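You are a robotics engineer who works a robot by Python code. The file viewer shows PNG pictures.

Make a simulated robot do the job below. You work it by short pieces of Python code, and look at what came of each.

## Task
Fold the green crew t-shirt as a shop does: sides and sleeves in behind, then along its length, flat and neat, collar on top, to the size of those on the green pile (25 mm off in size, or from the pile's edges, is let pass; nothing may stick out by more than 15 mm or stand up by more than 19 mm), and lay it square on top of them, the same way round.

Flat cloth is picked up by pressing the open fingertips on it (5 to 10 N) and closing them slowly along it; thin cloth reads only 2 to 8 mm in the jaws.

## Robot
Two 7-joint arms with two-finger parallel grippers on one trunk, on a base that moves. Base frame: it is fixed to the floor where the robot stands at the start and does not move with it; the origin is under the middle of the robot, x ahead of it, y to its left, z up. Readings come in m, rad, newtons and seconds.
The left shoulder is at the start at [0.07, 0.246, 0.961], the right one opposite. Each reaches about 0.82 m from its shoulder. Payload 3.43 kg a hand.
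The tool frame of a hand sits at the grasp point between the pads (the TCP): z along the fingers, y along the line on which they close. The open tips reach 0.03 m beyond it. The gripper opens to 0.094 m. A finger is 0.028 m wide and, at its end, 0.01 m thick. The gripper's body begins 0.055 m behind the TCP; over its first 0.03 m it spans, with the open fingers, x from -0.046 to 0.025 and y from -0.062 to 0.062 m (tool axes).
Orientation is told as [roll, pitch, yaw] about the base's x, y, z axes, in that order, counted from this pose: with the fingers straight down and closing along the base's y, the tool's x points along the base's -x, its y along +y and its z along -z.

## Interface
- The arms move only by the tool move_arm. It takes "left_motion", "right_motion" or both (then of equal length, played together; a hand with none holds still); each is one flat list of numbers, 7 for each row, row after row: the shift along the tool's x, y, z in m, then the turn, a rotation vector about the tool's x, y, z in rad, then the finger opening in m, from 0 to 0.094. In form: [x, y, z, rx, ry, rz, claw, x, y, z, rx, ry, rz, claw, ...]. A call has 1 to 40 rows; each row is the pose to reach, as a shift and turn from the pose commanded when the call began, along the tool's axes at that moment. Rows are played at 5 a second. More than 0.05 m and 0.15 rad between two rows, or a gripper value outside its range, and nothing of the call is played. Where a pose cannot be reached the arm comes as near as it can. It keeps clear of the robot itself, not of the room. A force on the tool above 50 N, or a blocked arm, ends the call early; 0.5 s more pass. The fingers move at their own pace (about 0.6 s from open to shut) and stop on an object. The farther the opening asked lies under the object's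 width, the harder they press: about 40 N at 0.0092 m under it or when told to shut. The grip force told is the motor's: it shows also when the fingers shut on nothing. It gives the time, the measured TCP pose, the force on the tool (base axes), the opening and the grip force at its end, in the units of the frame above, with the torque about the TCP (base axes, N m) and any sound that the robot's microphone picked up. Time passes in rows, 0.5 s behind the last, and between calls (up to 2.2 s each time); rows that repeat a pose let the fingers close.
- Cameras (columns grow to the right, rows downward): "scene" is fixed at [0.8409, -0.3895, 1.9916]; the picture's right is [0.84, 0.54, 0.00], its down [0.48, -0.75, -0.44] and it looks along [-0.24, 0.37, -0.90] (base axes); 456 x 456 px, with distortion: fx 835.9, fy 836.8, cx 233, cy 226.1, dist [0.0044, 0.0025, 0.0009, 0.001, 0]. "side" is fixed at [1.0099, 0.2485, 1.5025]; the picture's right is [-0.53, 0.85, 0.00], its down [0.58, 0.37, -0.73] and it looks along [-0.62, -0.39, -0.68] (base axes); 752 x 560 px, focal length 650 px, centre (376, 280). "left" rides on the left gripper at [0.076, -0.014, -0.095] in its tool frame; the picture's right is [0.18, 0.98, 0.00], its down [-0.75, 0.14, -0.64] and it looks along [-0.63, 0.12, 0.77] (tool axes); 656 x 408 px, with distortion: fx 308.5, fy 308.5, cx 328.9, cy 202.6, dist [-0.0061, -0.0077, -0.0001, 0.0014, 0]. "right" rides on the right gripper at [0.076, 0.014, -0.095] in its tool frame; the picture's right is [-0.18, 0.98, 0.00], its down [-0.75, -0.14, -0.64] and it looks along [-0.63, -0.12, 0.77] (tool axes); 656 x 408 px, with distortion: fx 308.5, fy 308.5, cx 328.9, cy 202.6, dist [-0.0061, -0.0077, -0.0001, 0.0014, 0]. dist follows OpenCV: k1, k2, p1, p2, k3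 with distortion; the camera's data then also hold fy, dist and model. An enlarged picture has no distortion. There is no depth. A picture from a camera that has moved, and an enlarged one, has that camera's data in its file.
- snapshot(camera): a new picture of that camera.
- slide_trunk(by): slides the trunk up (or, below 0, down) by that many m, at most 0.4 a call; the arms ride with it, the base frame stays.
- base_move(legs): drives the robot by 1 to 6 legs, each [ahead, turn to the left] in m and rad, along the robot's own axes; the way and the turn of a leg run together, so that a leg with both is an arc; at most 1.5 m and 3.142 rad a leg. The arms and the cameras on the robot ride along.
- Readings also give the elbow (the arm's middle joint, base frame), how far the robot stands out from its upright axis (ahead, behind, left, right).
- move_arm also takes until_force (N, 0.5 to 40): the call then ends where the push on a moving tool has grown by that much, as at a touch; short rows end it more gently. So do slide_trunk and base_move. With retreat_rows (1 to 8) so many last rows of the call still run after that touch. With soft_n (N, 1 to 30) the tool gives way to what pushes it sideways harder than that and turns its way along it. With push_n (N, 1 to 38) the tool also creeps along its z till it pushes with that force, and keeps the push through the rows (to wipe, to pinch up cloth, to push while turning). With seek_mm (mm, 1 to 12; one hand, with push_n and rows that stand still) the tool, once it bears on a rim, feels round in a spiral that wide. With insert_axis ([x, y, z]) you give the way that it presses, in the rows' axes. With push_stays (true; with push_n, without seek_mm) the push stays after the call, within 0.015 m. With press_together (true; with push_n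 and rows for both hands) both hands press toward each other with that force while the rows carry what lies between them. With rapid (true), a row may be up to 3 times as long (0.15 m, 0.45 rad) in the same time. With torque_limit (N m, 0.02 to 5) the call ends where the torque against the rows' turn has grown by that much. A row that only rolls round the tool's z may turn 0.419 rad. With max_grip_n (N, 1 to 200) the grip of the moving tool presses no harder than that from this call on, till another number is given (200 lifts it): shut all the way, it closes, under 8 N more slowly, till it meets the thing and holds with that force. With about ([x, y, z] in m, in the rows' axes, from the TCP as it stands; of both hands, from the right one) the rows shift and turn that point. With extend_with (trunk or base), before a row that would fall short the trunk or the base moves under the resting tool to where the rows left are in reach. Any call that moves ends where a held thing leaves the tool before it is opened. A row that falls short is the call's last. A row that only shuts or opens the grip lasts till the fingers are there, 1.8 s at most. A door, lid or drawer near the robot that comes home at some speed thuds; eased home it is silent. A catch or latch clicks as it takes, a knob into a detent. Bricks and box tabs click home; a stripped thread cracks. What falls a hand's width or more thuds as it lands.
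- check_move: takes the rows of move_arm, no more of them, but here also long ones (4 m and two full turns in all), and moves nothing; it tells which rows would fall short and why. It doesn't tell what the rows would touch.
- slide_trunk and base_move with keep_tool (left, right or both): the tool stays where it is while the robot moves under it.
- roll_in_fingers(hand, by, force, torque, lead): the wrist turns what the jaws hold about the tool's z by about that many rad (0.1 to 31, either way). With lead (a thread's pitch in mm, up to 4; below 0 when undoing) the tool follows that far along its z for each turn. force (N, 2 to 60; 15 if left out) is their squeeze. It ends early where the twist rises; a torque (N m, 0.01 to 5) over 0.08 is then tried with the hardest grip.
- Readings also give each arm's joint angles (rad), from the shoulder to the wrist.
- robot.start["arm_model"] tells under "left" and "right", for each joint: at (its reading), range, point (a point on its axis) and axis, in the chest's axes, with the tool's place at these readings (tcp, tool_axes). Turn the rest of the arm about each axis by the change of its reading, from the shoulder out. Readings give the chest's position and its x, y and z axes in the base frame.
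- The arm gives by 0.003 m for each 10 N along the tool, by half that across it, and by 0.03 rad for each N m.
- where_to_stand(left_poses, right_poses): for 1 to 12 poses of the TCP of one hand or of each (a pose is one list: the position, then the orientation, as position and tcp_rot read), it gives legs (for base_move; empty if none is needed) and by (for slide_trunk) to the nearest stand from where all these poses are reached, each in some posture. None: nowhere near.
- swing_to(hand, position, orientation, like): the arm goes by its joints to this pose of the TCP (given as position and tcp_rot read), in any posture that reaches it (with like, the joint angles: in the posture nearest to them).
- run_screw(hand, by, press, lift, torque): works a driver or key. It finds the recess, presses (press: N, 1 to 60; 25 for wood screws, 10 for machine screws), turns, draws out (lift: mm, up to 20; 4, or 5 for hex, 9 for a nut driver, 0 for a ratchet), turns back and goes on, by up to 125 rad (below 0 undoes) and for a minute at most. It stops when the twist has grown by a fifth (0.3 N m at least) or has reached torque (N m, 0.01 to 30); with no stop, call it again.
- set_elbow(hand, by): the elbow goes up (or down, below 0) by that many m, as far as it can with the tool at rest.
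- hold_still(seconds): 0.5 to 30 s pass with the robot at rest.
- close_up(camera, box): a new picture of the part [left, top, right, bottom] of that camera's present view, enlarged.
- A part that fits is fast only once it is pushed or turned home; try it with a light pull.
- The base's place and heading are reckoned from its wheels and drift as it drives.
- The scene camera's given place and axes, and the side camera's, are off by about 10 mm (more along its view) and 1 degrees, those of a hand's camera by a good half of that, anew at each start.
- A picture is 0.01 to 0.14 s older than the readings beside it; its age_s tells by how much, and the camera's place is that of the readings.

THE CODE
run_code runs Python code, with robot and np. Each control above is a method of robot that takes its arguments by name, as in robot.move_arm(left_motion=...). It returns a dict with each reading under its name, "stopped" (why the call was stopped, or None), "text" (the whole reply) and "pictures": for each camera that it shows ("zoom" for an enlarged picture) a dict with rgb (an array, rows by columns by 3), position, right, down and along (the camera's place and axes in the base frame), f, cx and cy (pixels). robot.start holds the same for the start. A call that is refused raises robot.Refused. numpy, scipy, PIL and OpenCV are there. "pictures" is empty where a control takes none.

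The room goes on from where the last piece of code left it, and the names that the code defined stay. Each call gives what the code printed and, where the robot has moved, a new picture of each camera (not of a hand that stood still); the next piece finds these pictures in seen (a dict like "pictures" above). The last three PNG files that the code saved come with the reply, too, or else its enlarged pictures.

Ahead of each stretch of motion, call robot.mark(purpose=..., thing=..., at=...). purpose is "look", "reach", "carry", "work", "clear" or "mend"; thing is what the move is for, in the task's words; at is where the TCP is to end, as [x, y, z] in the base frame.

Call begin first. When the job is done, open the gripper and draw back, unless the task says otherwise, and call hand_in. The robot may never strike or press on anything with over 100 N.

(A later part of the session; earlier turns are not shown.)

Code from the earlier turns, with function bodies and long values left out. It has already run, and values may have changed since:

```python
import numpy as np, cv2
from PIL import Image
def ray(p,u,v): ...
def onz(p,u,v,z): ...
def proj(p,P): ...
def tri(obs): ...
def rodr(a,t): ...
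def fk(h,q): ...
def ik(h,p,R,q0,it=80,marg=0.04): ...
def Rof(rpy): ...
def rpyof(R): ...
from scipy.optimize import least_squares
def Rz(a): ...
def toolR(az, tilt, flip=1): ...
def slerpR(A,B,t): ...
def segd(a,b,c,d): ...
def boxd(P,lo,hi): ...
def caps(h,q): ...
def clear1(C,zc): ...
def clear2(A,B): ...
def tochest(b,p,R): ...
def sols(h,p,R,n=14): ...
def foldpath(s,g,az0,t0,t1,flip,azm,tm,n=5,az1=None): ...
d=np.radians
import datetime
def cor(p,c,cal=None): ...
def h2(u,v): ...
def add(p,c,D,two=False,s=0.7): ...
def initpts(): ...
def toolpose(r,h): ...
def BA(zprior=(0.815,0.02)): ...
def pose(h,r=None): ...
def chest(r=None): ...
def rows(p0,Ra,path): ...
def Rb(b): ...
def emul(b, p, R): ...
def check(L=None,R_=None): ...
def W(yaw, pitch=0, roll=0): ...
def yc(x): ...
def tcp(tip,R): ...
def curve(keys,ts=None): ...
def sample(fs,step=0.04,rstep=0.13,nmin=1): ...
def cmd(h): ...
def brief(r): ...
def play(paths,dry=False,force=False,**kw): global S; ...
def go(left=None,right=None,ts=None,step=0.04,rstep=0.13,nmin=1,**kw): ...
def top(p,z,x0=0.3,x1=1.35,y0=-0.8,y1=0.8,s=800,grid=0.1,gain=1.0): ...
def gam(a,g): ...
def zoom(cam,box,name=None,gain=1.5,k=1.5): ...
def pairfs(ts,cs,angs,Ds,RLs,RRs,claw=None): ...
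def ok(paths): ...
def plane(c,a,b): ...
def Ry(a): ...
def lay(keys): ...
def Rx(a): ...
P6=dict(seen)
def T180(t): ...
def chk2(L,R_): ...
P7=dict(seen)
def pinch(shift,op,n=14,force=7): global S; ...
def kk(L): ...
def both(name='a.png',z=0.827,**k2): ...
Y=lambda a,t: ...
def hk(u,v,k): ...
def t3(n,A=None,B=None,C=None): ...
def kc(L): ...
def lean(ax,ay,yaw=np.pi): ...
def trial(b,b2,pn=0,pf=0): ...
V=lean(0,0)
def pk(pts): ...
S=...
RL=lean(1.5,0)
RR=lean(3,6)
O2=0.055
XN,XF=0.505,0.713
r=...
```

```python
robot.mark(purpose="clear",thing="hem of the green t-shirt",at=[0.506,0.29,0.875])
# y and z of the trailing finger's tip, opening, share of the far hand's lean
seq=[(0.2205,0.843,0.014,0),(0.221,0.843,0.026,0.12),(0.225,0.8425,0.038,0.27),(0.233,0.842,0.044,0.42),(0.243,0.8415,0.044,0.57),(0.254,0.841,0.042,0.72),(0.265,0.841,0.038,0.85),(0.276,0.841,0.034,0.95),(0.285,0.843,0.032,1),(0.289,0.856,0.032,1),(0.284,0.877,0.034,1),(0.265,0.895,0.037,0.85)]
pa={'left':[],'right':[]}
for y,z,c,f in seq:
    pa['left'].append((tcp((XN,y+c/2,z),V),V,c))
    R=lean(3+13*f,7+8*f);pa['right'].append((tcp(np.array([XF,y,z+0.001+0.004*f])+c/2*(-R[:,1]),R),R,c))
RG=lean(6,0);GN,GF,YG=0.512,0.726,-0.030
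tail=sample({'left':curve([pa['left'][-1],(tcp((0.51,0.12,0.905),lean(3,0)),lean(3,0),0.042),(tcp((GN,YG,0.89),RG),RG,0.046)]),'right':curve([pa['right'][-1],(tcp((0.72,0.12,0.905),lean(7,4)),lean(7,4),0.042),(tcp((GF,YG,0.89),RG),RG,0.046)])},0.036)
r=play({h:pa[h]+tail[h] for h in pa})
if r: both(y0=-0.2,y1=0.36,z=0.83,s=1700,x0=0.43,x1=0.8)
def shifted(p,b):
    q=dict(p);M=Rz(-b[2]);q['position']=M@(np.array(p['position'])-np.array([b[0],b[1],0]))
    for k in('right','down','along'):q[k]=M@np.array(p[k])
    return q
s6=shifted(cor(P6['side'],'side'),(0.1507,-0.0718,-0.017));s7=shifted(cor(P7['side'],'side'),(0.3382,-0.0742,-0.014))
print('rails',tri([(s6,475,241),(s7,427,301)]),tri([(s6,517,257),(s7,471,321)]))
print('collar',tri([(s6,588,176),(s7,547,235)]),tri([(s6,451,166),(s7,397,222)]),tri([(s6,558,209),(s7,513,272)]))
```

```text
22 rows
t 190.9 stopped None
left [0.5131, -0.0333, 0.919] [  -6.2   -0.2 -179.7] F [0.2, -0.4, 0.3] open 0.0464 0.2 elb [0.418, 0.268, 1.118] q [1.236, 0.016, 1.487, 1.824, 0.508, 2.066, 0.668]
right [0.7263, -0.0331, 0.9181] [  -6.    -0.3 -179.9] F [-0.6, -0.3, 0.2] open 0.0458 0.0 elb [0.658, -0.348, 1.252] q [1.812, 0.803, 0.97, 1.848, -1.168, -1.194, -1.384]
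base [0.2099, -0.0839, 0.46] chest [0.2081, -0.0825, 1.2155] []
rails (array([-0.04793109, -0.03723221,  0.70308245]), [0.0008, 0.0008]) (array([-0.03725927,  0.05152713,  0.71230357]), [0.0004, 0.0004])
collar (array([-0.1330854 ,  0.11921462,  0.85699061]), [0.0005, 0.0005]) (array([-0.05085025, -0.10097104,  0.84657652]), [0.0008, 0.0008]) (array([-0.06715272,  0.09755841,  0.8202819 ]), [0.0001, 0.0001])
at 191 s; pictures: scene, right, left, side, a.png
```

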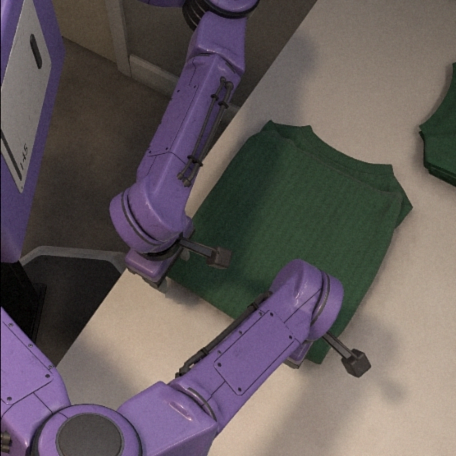

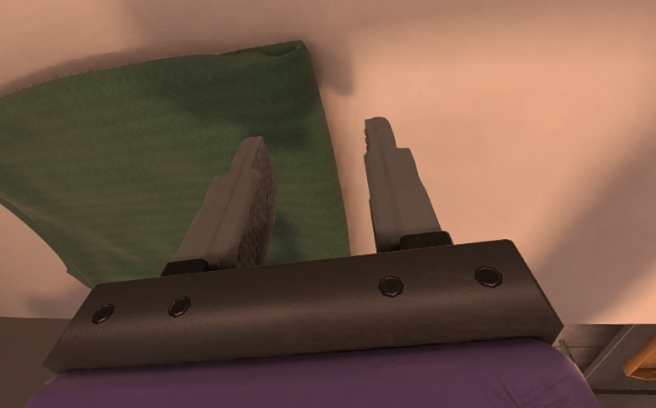

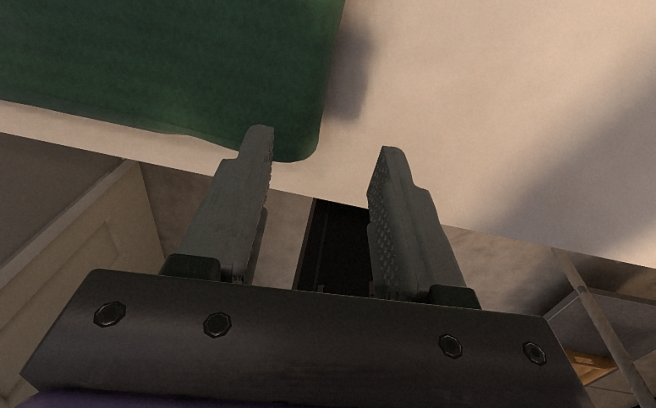

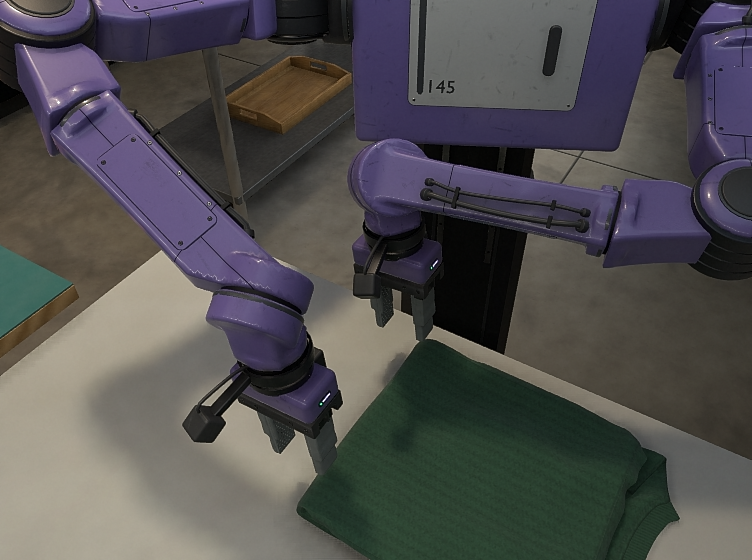

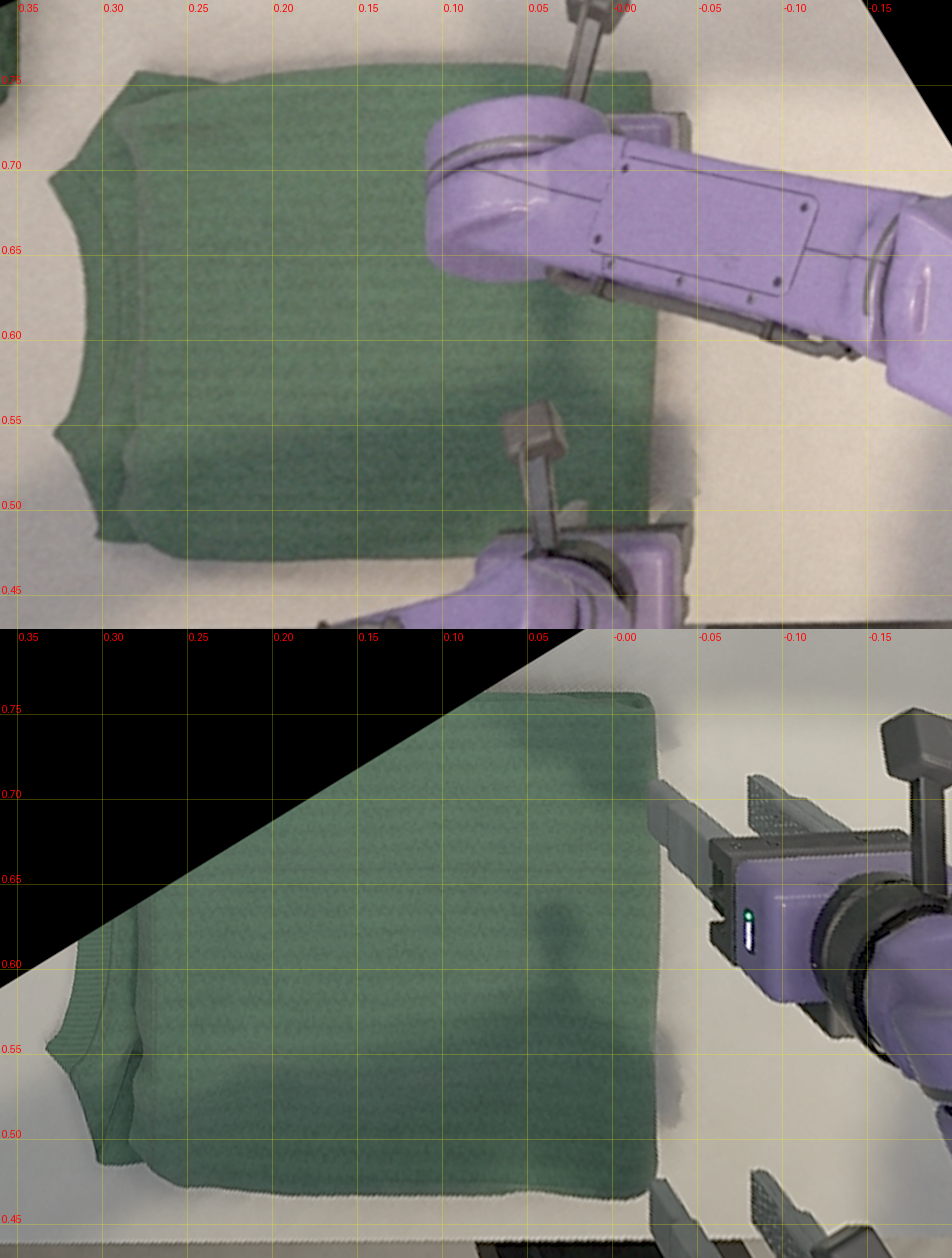

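```python
PB=dict(seen)
A=top(cor(PB['right'],'right'),0.835,x0=0.66,x1=0.79,y0=-0.1,y1=0.14,s=3600,grid=0.01,gain=2.1);B=top(cor(PB['left'],'left'),0.835,x0=0.45,x1=0.58,y0=-0.1,y1=0.14,s=3600,grid=0.01,gain=2.1)
I=Image.new('RGB',(A.width,A.height*2));I.paste(A,(0,0));I.paste(B,(0,A.height));I.save('a.png')
zoom('scene',[230,100,430,300],'b.png',2,2)
b0=(0.2081,-0.0825,0.46,1.2155)
def H(yaw,side=0,fwd=0): return Rx(d(side))@Ry(-d(fwd))@W(d(yaw))
def trial4(b1,sl,sr,fw):
    # hanging pose that the drive turns into the touch-down pose
    TL,TR=np.array([0.66,0.597,1.215]),np.array([0.66,0.383,1.215])
    L=[(b0,(GN,-0.0,0.83),RG),(b0,(GN+0.01,0.12,0.98),H(175)),(b0,(0.54,0.25,1.15),H(150)),(b1,TL,H(90,sl*0.5,10)),(b1,(0.85,0.597,1.04),H(90,sl*0.7,fw)),(b1,(1.035,0.597,0.865),H(90,sl,fw)),(b1,(1.08,0.597,0.875),H(90,sl,fw+14))]
    R_=[(b0,(GF,-0.0,0.83),RG),(b0,(GF+0.01,0.10,0.98),H(175)),(b0,(0.725,0.14,1.15),H(150)),(b1,TR,H(90,sr*0.5,10)),(b1,(0.85,0.383,1.04),H(90,sr*0.7,fw)),(b1,(1.035,0.383,0.865),H(90,sr,fw)),(b1,(1.08,0.383,0.875),H(90,sr,fw+14))]
    return chk2(L,R_)
for b1,sl,sr,fw in [((0.42,0.12,d(15),1.2155),15,25,12),((0.42,0.14,d(18),1.2155),10,18,15),((0.41,0.15,d(25),1.2155),10,10,20),((0.42,0.16,d(20),1.15),5,12,15)]:
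    print(np.round(b1,2),sl,sr,fw,trial4(b1,sl,sr,fw))
```

```text
[0.42 0.12 0.26 1.22] 15 25 12 every row is in reach
[0.42 0.14 0.31 1.22] 10 18 15 every row is in reach
[0.41 0.15 0.44 1.22] 10 10 20 left hand would fall short: row 6, 7 (row 6: the arm is stretched; short by 0.003 m and 0.0 rad; the last pose is in reach with the trunk moved by -0.05 m; with extend_with the robot looks for a place from which the rows are in reach)
[0.42 0.16 0.35 1.15] 5 12 15 every row is in reach
at 191 s; pictures: scene, side, a.png, b.png
```

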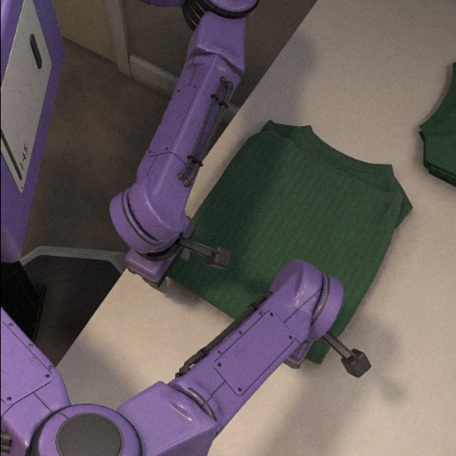

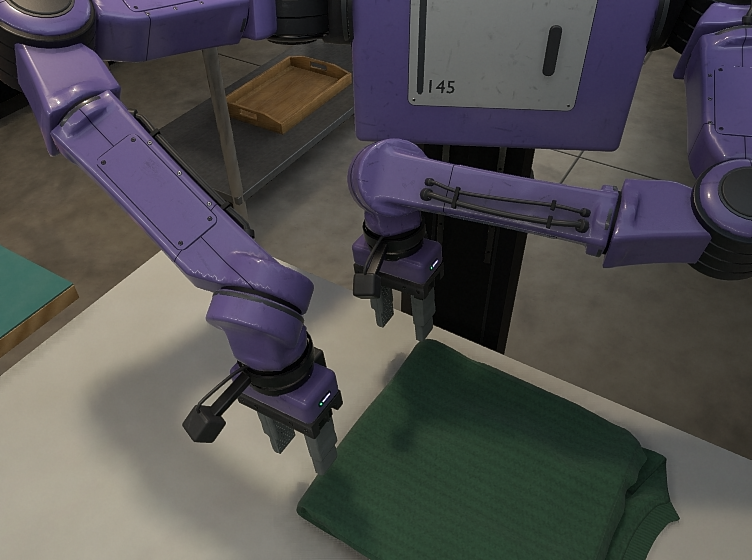

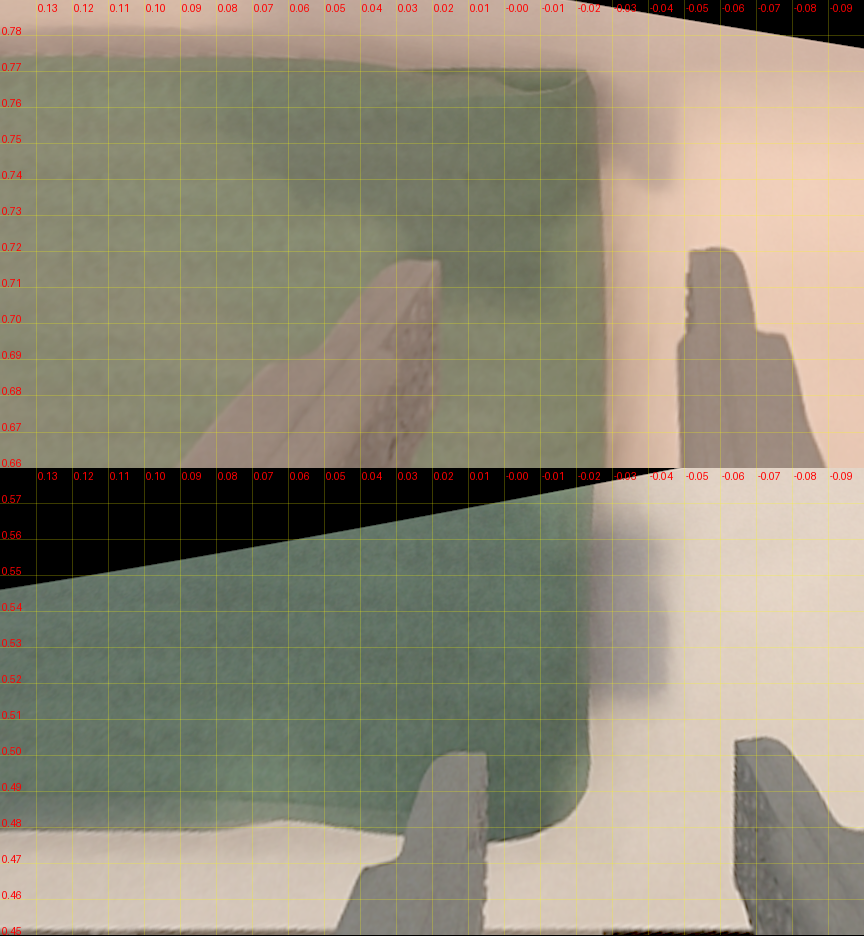

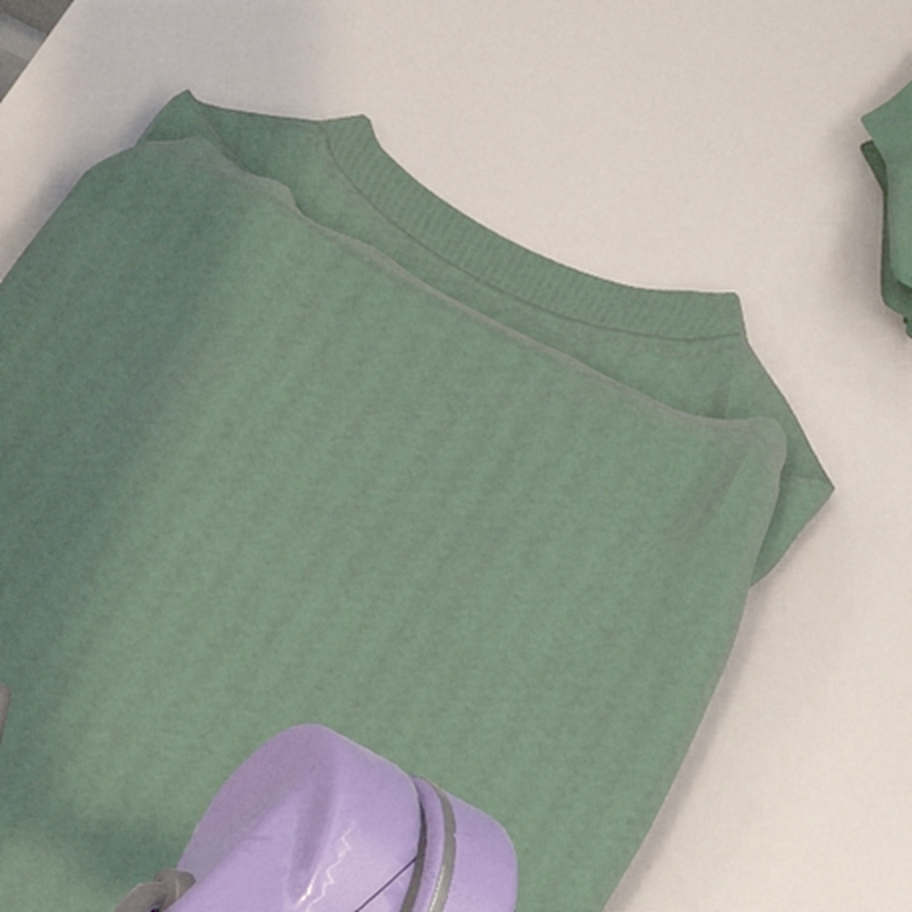

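```python
robot.mark(purpose="reach",thing="folded green t-shirt",at=[0.508,-0.02,0.857])
GN,GF=0.508,0.724;O3=0.046
r=go(left=[(tcp((GN,-0.020,0.862),RG),RG,O3),(tcp((GN,-0.019,0.832),RG),RG,O3)],right=[(tcp((GF,-0.023,0.862),RG),RG,O3),(tcp((GF,-0.022,0.832),RG),RG,O3)],step=0.015)
if r:
    play({h:[(*cmd(h),O3)]*7 for h in('left','right')},push_n=6)
    zoom('right',[200,40,440,190],'a.png',2);zoom('left',[200,70,440,220],'b.png',2)
```

```text
6 rows
t 192.6 stopped None
left [0.509, -0.0225, 0.8614] [  -6.1   -0.2 -179.8] F [-0.1, -1.2, 0.9] open 0.0464 0.1 elb [0.402, 0.273, 1.089] q [1.138, 0.056, 1.408, 1.784, 0.45, 1.95, 0.691]
right [0.7248, -0.0256, 0.8611] [ -6.   -0.3 180. ] F [0.1, -0.1, 1.2] open 0.0458 0.1 elb [0.666, -0.324, 1.2279] q [1.698, 0.717, 0.934, 1.754, -1.265, -1.061, -1.403]
base [0.2099, -0.0838, 0.46] chest [0.208, -0.083, 1.2156] []
7 rows
t 194.3 stopped None
left [0.5083, -0.0222, 0.8567] [  -6.2   -0.2 -179.8] F [0.6, -1.6, 3.6] open 0.0464 0.0 elb [0.401, 0.273, 1.087] q [1.129, 0.056, 1.403, 1.777, 0.445, 1.941, 0.693]
right [0.7246, -0.0253, 0.8574] [  -6.1   -0.2 -180. ] F [0.3, -0.2, 3.5] open 0.0458 0.2 elb [0.666, -0.323, 1.226] q [1.691, 0.714, 0.93, 1.747, -1.274, -1.049, -1.407]
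base [0.2099, -0.0838, 0.46] chest [0.2077, -0.0832, 1.2156] []
at 194 s; pictures: scene, right, left, side, a.png, b.png
```

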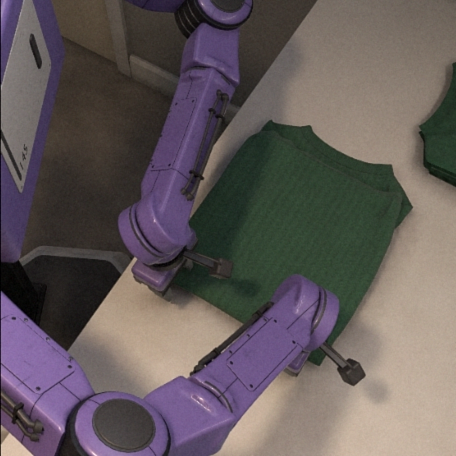

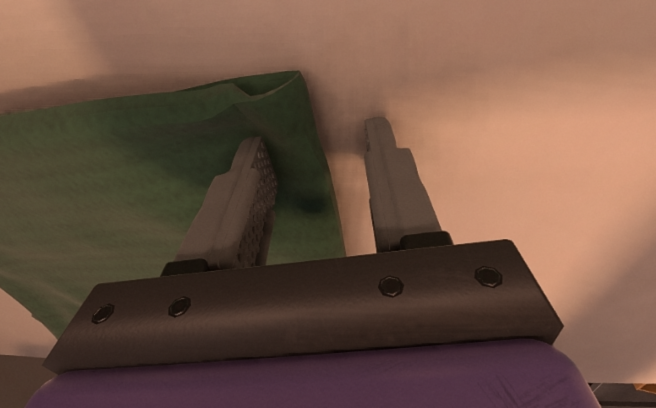

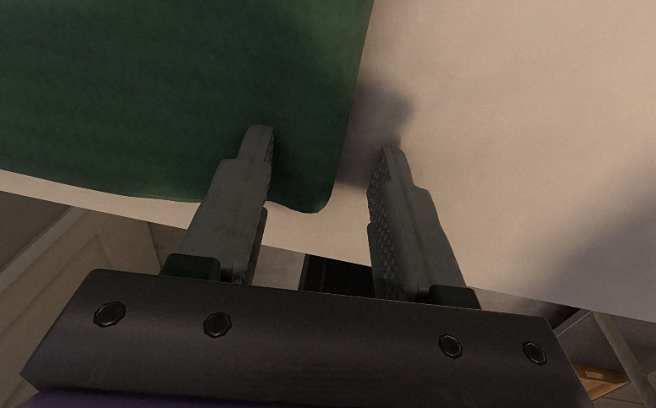

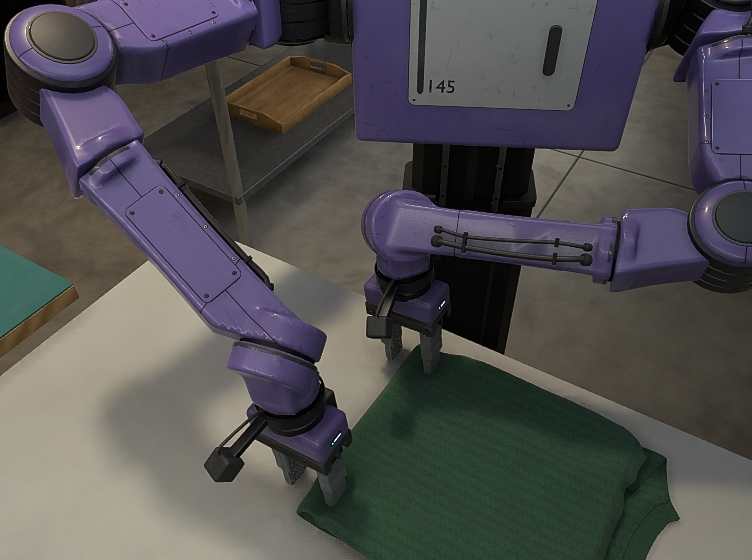

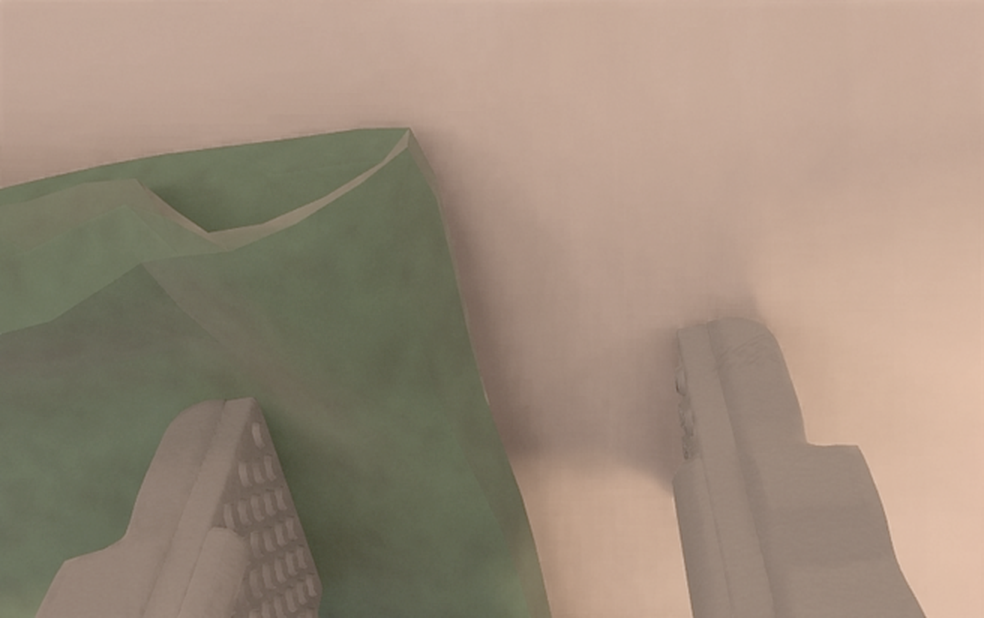

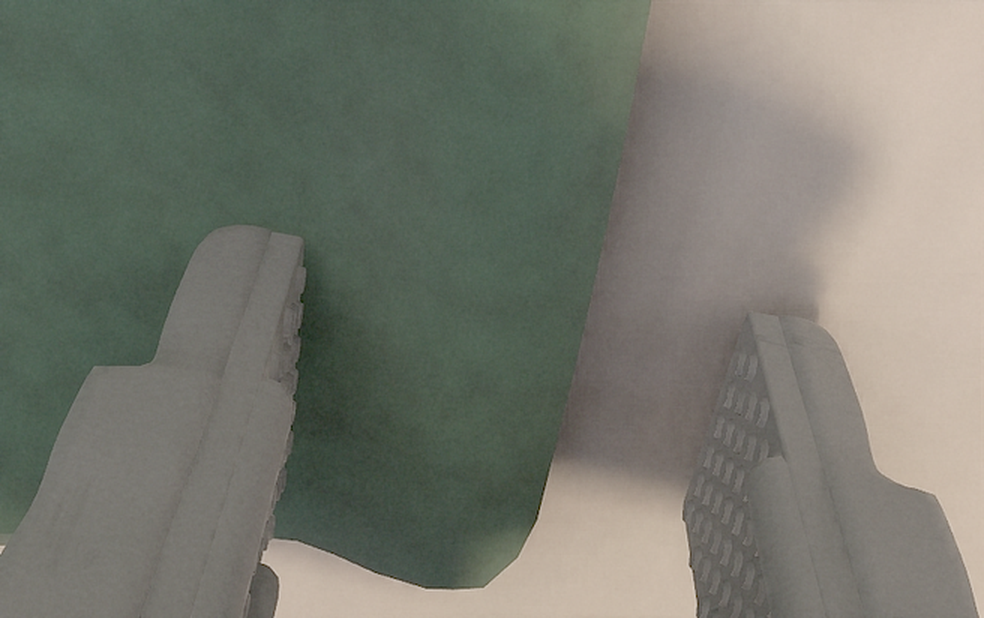

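```python
pinch({'left':(0,0.017,0),'right':(0,0.017,0)},O3,n=12,force=6)
zoom('right',[200,40,440,190],'a.png',2); zoom('left',[200,70,440,220],'b.png',2); zoom('side',[270,320,480,550],'c.png',2,1.3)
```

```text
t 202.1 stopped None
left [0.5079, -0.0061, 0.8588] [-6.100e+00 -1.000e-01 -1.799e+02] F [0.6, -2.2, 5.2] open 0.0084 17.5 elb [0.396, 0.288, 1.09] q [1.143, 0.11, 1.407, 1.817, 0.454, 1.93, 0.681]
right [0.7237, -0.009, 0.8571] [ -6.3   0.  180. ] F [-1.1, -2.1, 6.1] open 0.0043 40.3 elb [0.669, -0.307, 1.226] q [1.684, 0.658, 0.937, 1.71, -1.26, -1.044, -1.393]
base [0.2099, -0.0839, 0.46] chest [0.2069, -0.0837, 1.2155] []
at 202 s; pictures: scene, right, left, side, a.png, b.png, c.png
```

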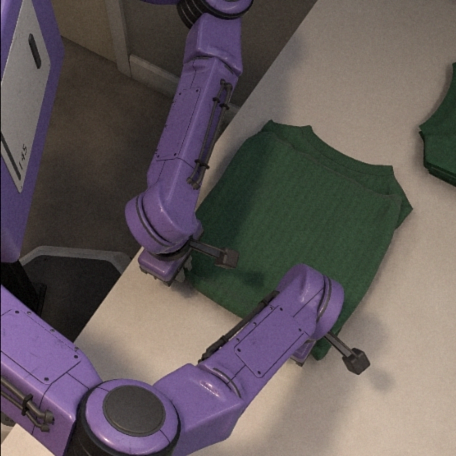

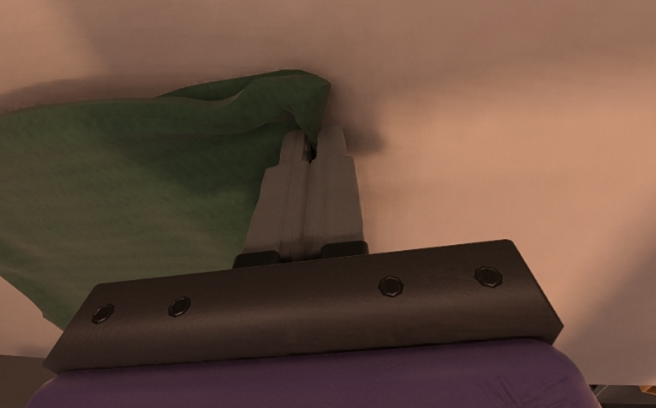

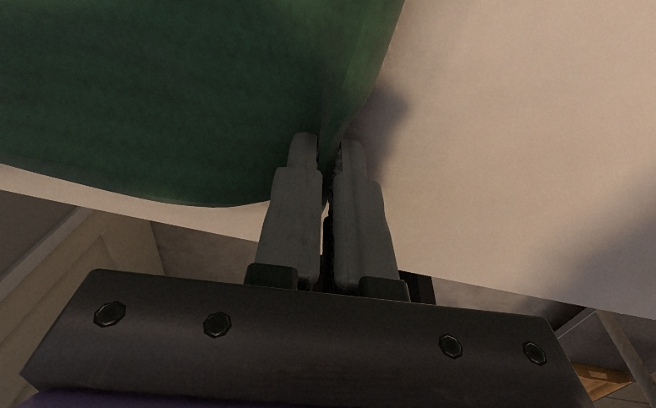

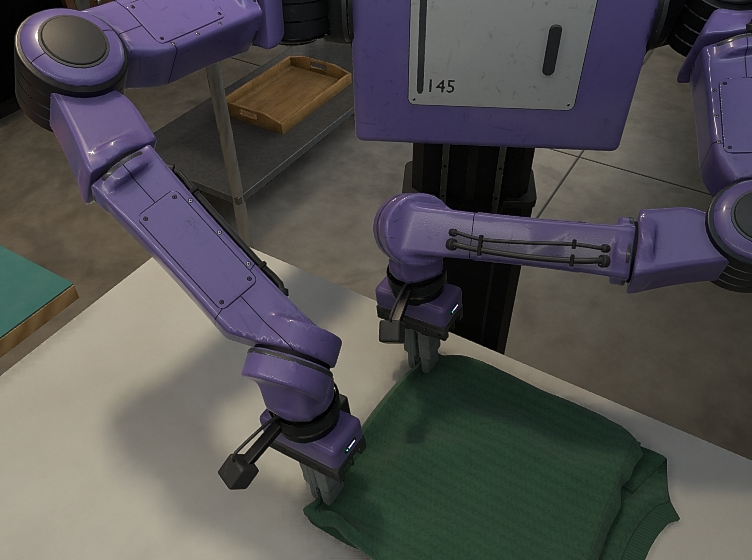

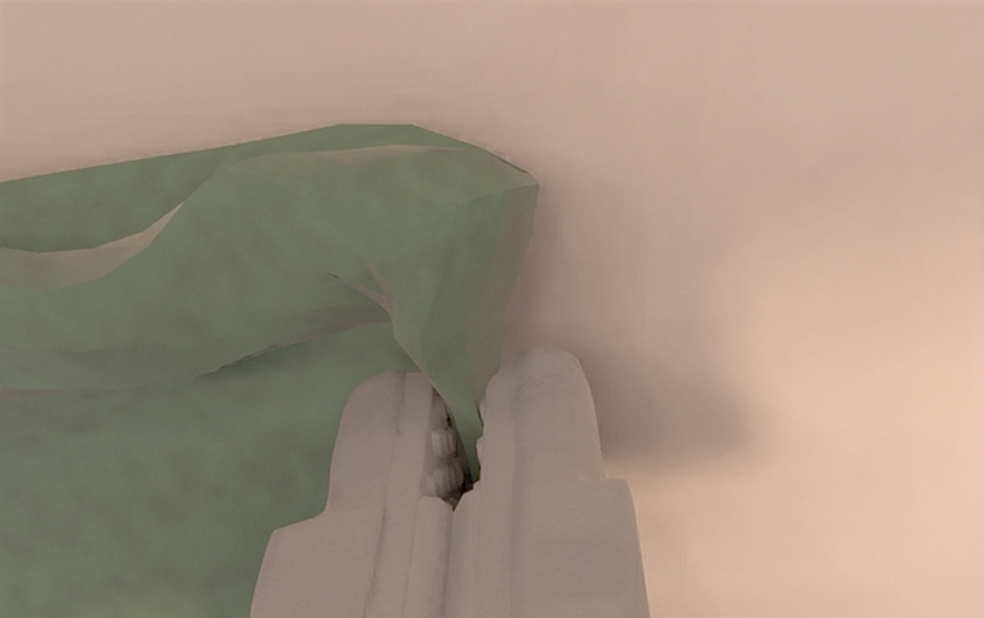

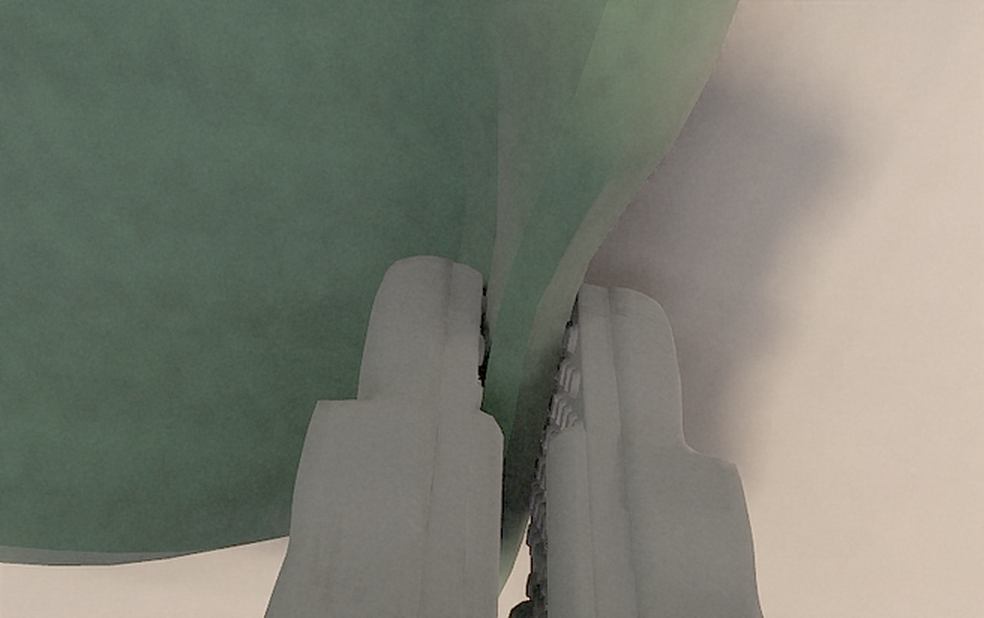

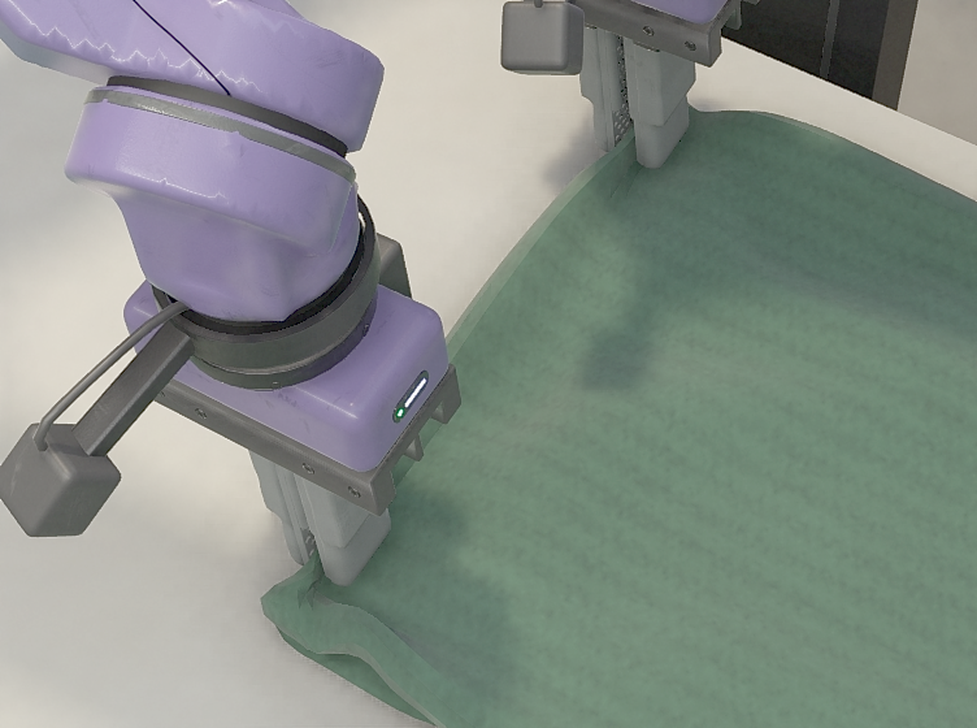

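```python
pl,Rl=pose('left');pr,Rr_=pose('right');D4=np.linalg.norm((pl-pr)[:2]);c0=(pl+pr)/2
b0=(0.2075,-0.0833,0.46,1.2155);b1=(0.415,0.14,d(18),1.2155)
def now(p,R):
    pc,Rc=tochest(b1,np.array(p),R);return Rz(b0[2])@pc+np.array([b0[0],b0[1],b0[3]]),Rz(b0[2])@Rc
cT,RT=now((0.655,0.49,1.245),H(90,5,8));aT=np.pi/2+b0[2]-b1[2]
ts=[0,0.06,0.25,0.5,0.76,1]
cs=[c0,c0+np.array([0,0.008,0.02]),(0.612,0.085,0.97),(0.585,0.165,1.11),(0.505,0.235,1.215),cT]
a00=np.arctan2(*(pl-pr)[1::-1])
angs=[a00,a00,d(178),d(165),d(132),aT]
Rs=[lean(5,0),H(178,2),H(165,2),H(132,3,3),RT]
fs=pairfs(ts,cs,angs,[D4]*6,[Rl]+Rs,[Rr_]+Rs)
robot.mark(purpose="carry",thing="folded green t-shirt",at=fs['left'](1)[0].tolist())
r=play(sample(fs,0.026,0.09))
def drive(b,legs,n=20):
    x,y,t=b[:3];out=[]
    for s,a in legs:
        for i in range(n):
            t+=a/n/2;x+=s/n*np.cos(t);y+=s/n*np.sin(t);t+=a/n/2;out.append((x,y,t))
    return np.array(out)
def colx(P): return np.max([P[:,0]+cx*np.cos(P[:,2])-cy*np.sin(P[:,2]) for cx,cy in[(-0.04,-0.06),(-0.05,-0.105),(-0.07,-0.125),(-0.22,-0.125)]])
for pk_ in (55,58,62,66):
    for s1 in (0.03,0.06):
        f=lambda v:drive(b0,[(s1,d(pk_)-b0[2]),(v[0],0),(v[1],b1[2]-d(pk_))])[-1,:2]-np.array(b1[:2])
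        v=least_squares(f,[0.15,0.1]).x;print(pk_,s1,v.round(3),round(colx(drive(b0,[(s1,d(pk_)-b0[2]),(v[0],0),(v[1],b1[2]-d(pk_))])),3))
```

```text
28 rows
t 208.3 stopped None
left [0.3806, 0.4061, 1.242] [-7.9 -5.  98.4] F [0.6, -1.9, -0.7] open 0.007 11.6 elb [0.076, 0.444, 1.256] q [2.37, 1.466, 1.435, 2.108, 0.778, 2.63, -2.29]
right [0.412, 0.195, 1.2422] [-7.7 -4.7 98.4] F [0.3, -0.4, -1.1] open 0.0038 40.1 elb [0.467, -0.149, 1.464] q [2.674, -0.154, 1.325, 1.503, -0.103, -1.583, 0.634]
base [0.2099, -0.0838, 0.46] chest [0.2083, -0.0828, 1.2157] []
55 0.03 [0.17  0.111] 0.4
55 0.06 [0.163 0.087] 0.408
58 0.03 [0.135 0.148] 0.4
58 0.06 [0.128 0.124] 0.4
62 0.03 [0.095 0.19 ] 0.4
62 0.06 [0.089 0.165] 0.4
66 0.03 [0.061 0.225] 0.4
66 0.06 [0.056 0.199] 0.4
at 208 s; pictures: scene, right, left, side
```

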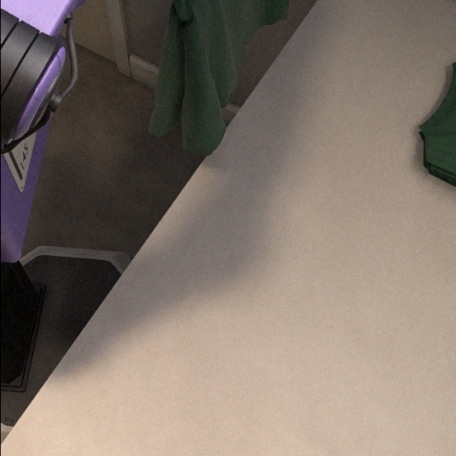

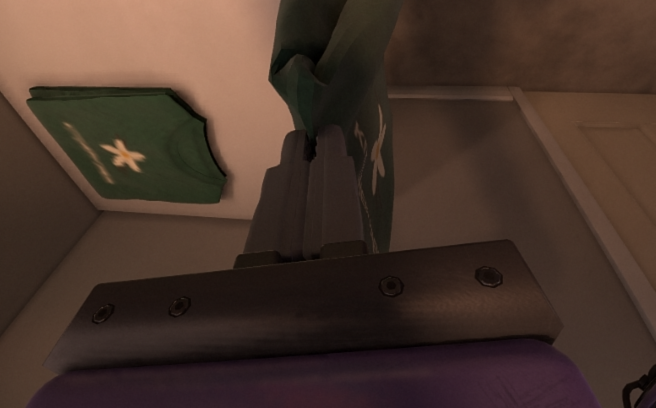

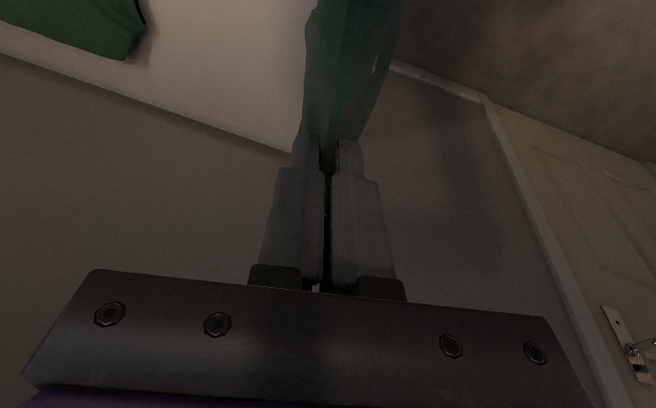

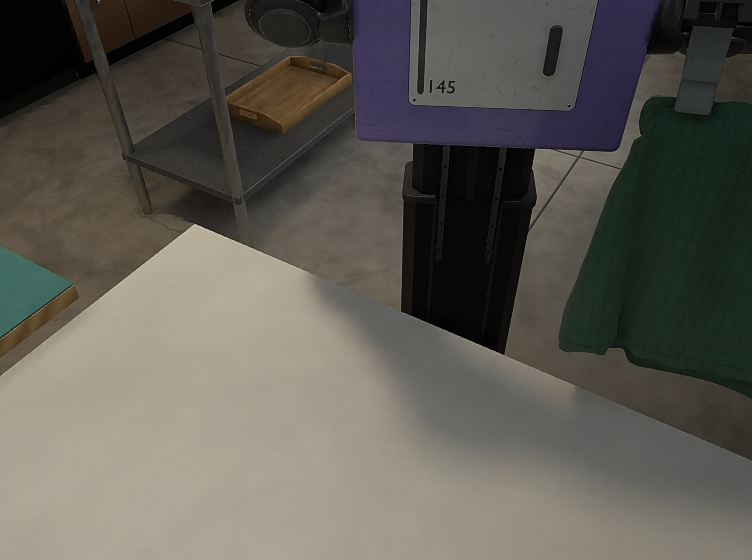

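```python
print(brief(S))
from PIL import Image
for c in ('side','scene','right'):
    p=robot.snapshot(camera=c)['pictures'][c]
    Image.fromarray(p['rgb']).save(f'{c}_now.png')
```

```text
t 208.3 stopped None
left [0.3806, 0.4061, 1.242] [-7.9 -5.  98.4] F [0.6, -1.9, -0.7] open 0.007 11.6 elb [0.076, 0.444, 1.256] q [2.37, 1.466, 1.435, 2.108, 0.778, 2.63, -2.29]
right [0.412, 0.195, 1.2422] [-7.7 -4.7 98.4] F [0.3, -0.4, -1.1] open 0.0038 40.1 elb [0.467, -0.149, 1.464] q [2.674, -0.154, 1.325, 1.503, -0.103, -1.583, 0.634]
base [0.2099, -0.0838, 0.46] chest [0.2083, -0.0828, 1.2157] []
None
at 211 s; pictures: side_now.png, scene_now.png, right_now.png
```

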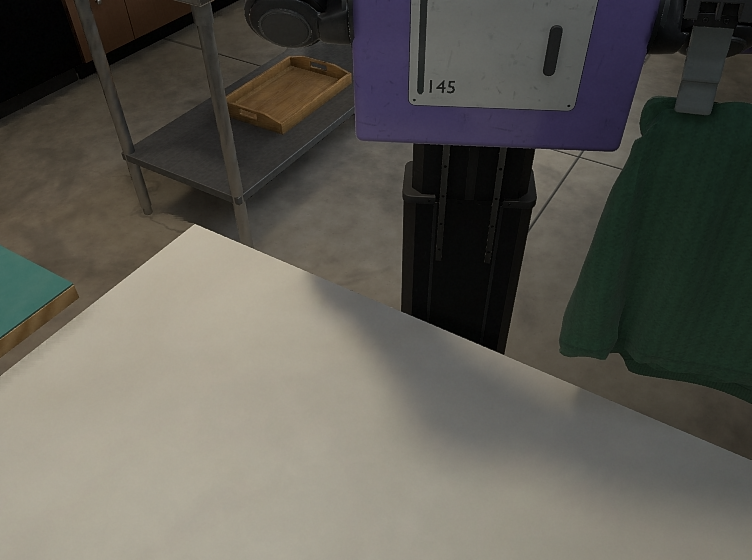

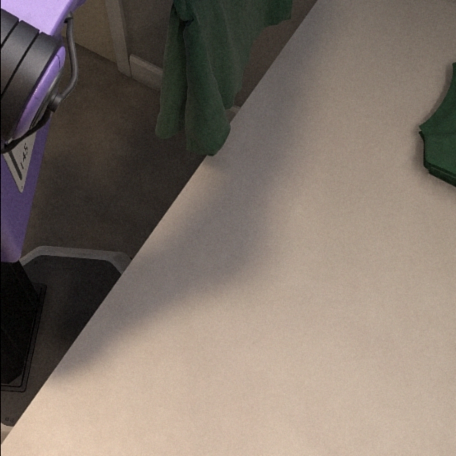

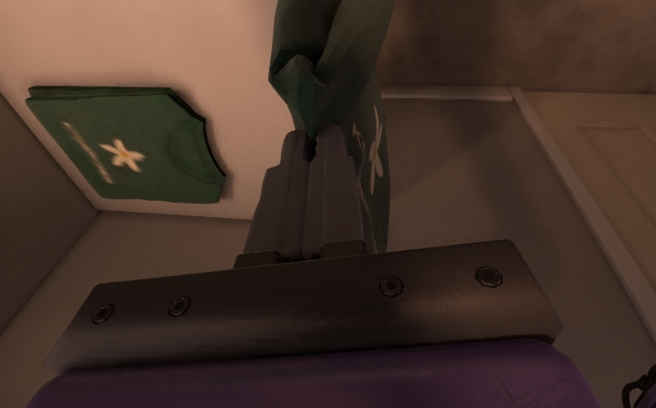

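```python
za=zoom('side',[512,60,752,420],'za.png',1.7,1.5)
zb=zoom('scene',[130,0,310,180],'zb.png',1.7,1.5)
zc=zoom('right',[220,0,460,200],'zc.png',1.8,1.5)
print(za['rgb'].shape,zb['rgb'].shape,zc['rgb'].shape)
```

```text
(560, 752, 3) (456, 456, 3) (412, 656, 3)
at 211 s; pictures: za.png, zb.png, zc.png
```

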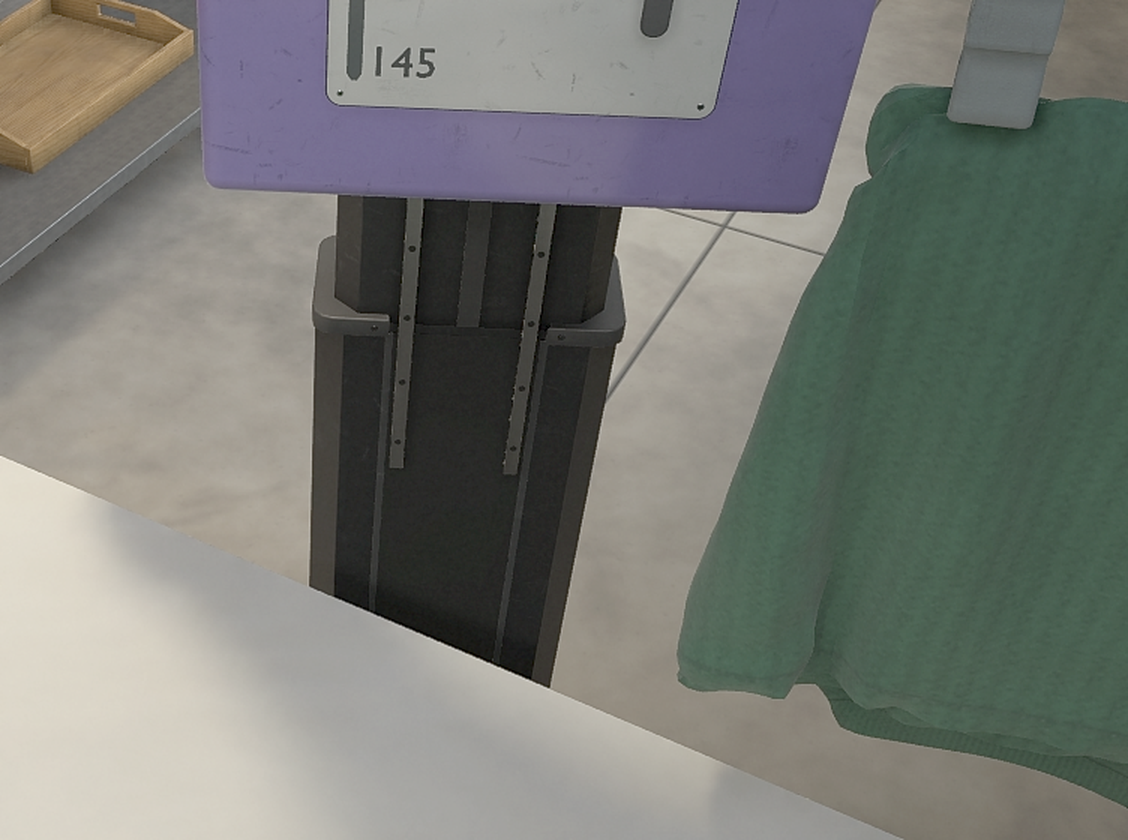

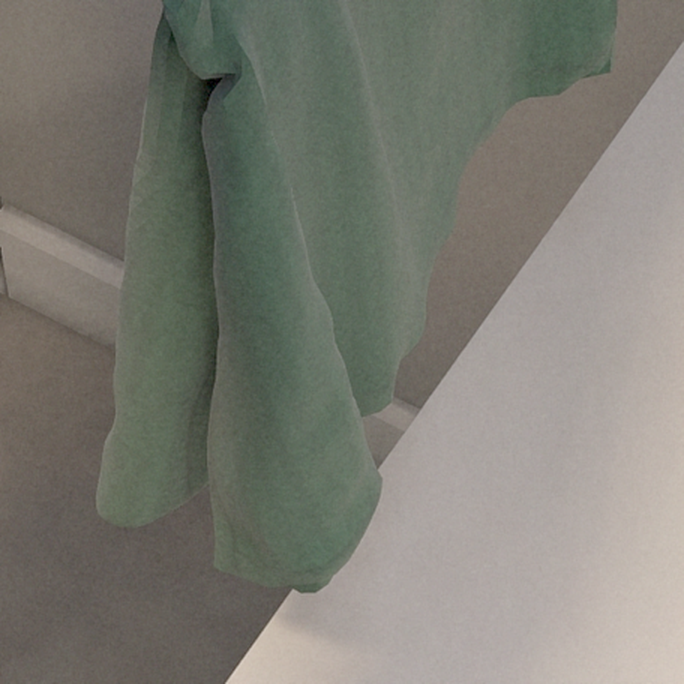

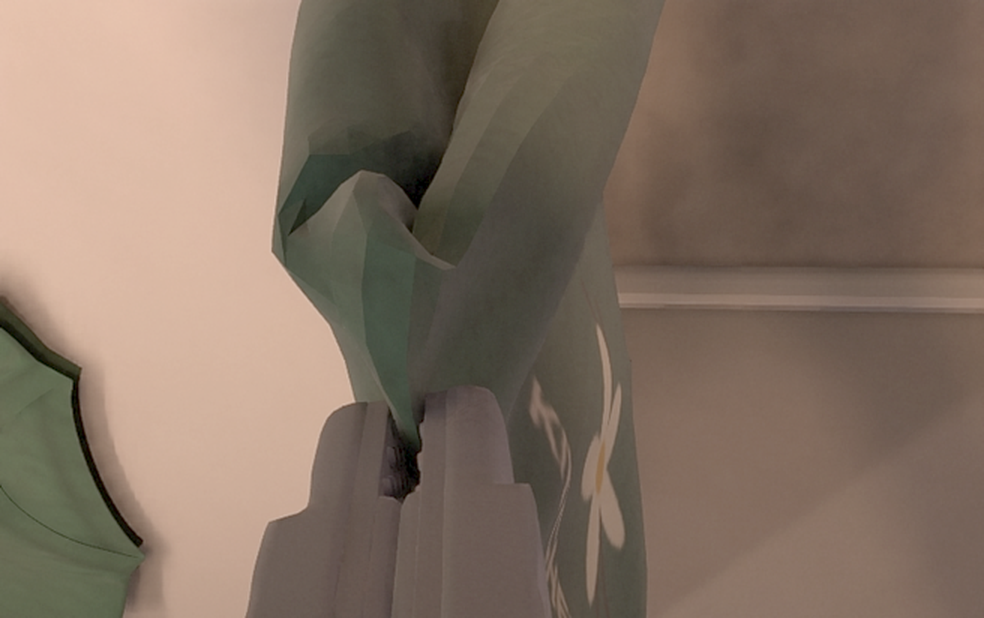

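```python
A=cor(za,'side');B=cor(zb,'scene')
for a in [(680,682),(785,697),(820,683),(845,728),(815,650)]:
    for b in [(217,568),(310,592),(380,480),(97,505),(130,527),(390,405),(365,415)]:
        P,e=tri([(A,a[0]/1.5,a[1]/1.5),(B,b[0]/1.5,b[1]/1.5)])
        if e[0]<0.007: print(a,b,np.round(P,3),e)
zl=zoom('left',[220,0,460,200],'zl.png',1.8,1.5)
p=robot.snapshot(camera='left')['pictures']['left'];Image.fromarray(gam(p['rgb'],1.7)).resize((1312,816)).save('l.png')
```

```text
(680, 682) (310, 592) [0.465 0.155 0.905] [0.0008, 0.0008]
(785, 697) (380, 480) [0.467 0.204 0.926] [0.0001, 0.0001]
(785, 697) (130, 527) [0.34  0.196 0.793] [0.002, 0.002]
(820, 683) (97, 505) [0.313 0.208 0.781] [0.0025, 0.0025]
(820, 683) (390, 405) [0.464 0.22  0.946] [0.0057, 0.0057]
(820, 683) (365, 415) [0.452 0.219 0.934] [0.0047, 0.0047]
(845, 728) (97, 505) [0.292 0.231 0.732] [0.0013, 0.0013]
(845, 728) (390, 405) [0.453 0.238 0.914] [0.0068, 0.0068]
(845, 728) (365, 415) [0.441 0.237 0.9  ] [0.0059, 0.0059]
(815, 650) (97, 505) [0.322 0.197 0.811] [0.0065, 0.0065]
(815, 650) (390, 405) [0.468 0.211 0.966] [0.0024, 0.0024]
(815, 650) (365, 415) [0.457 0.21  0.954] [0.0014, 0.0014]
at 211 s; pictures: zl.png, l.png
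```

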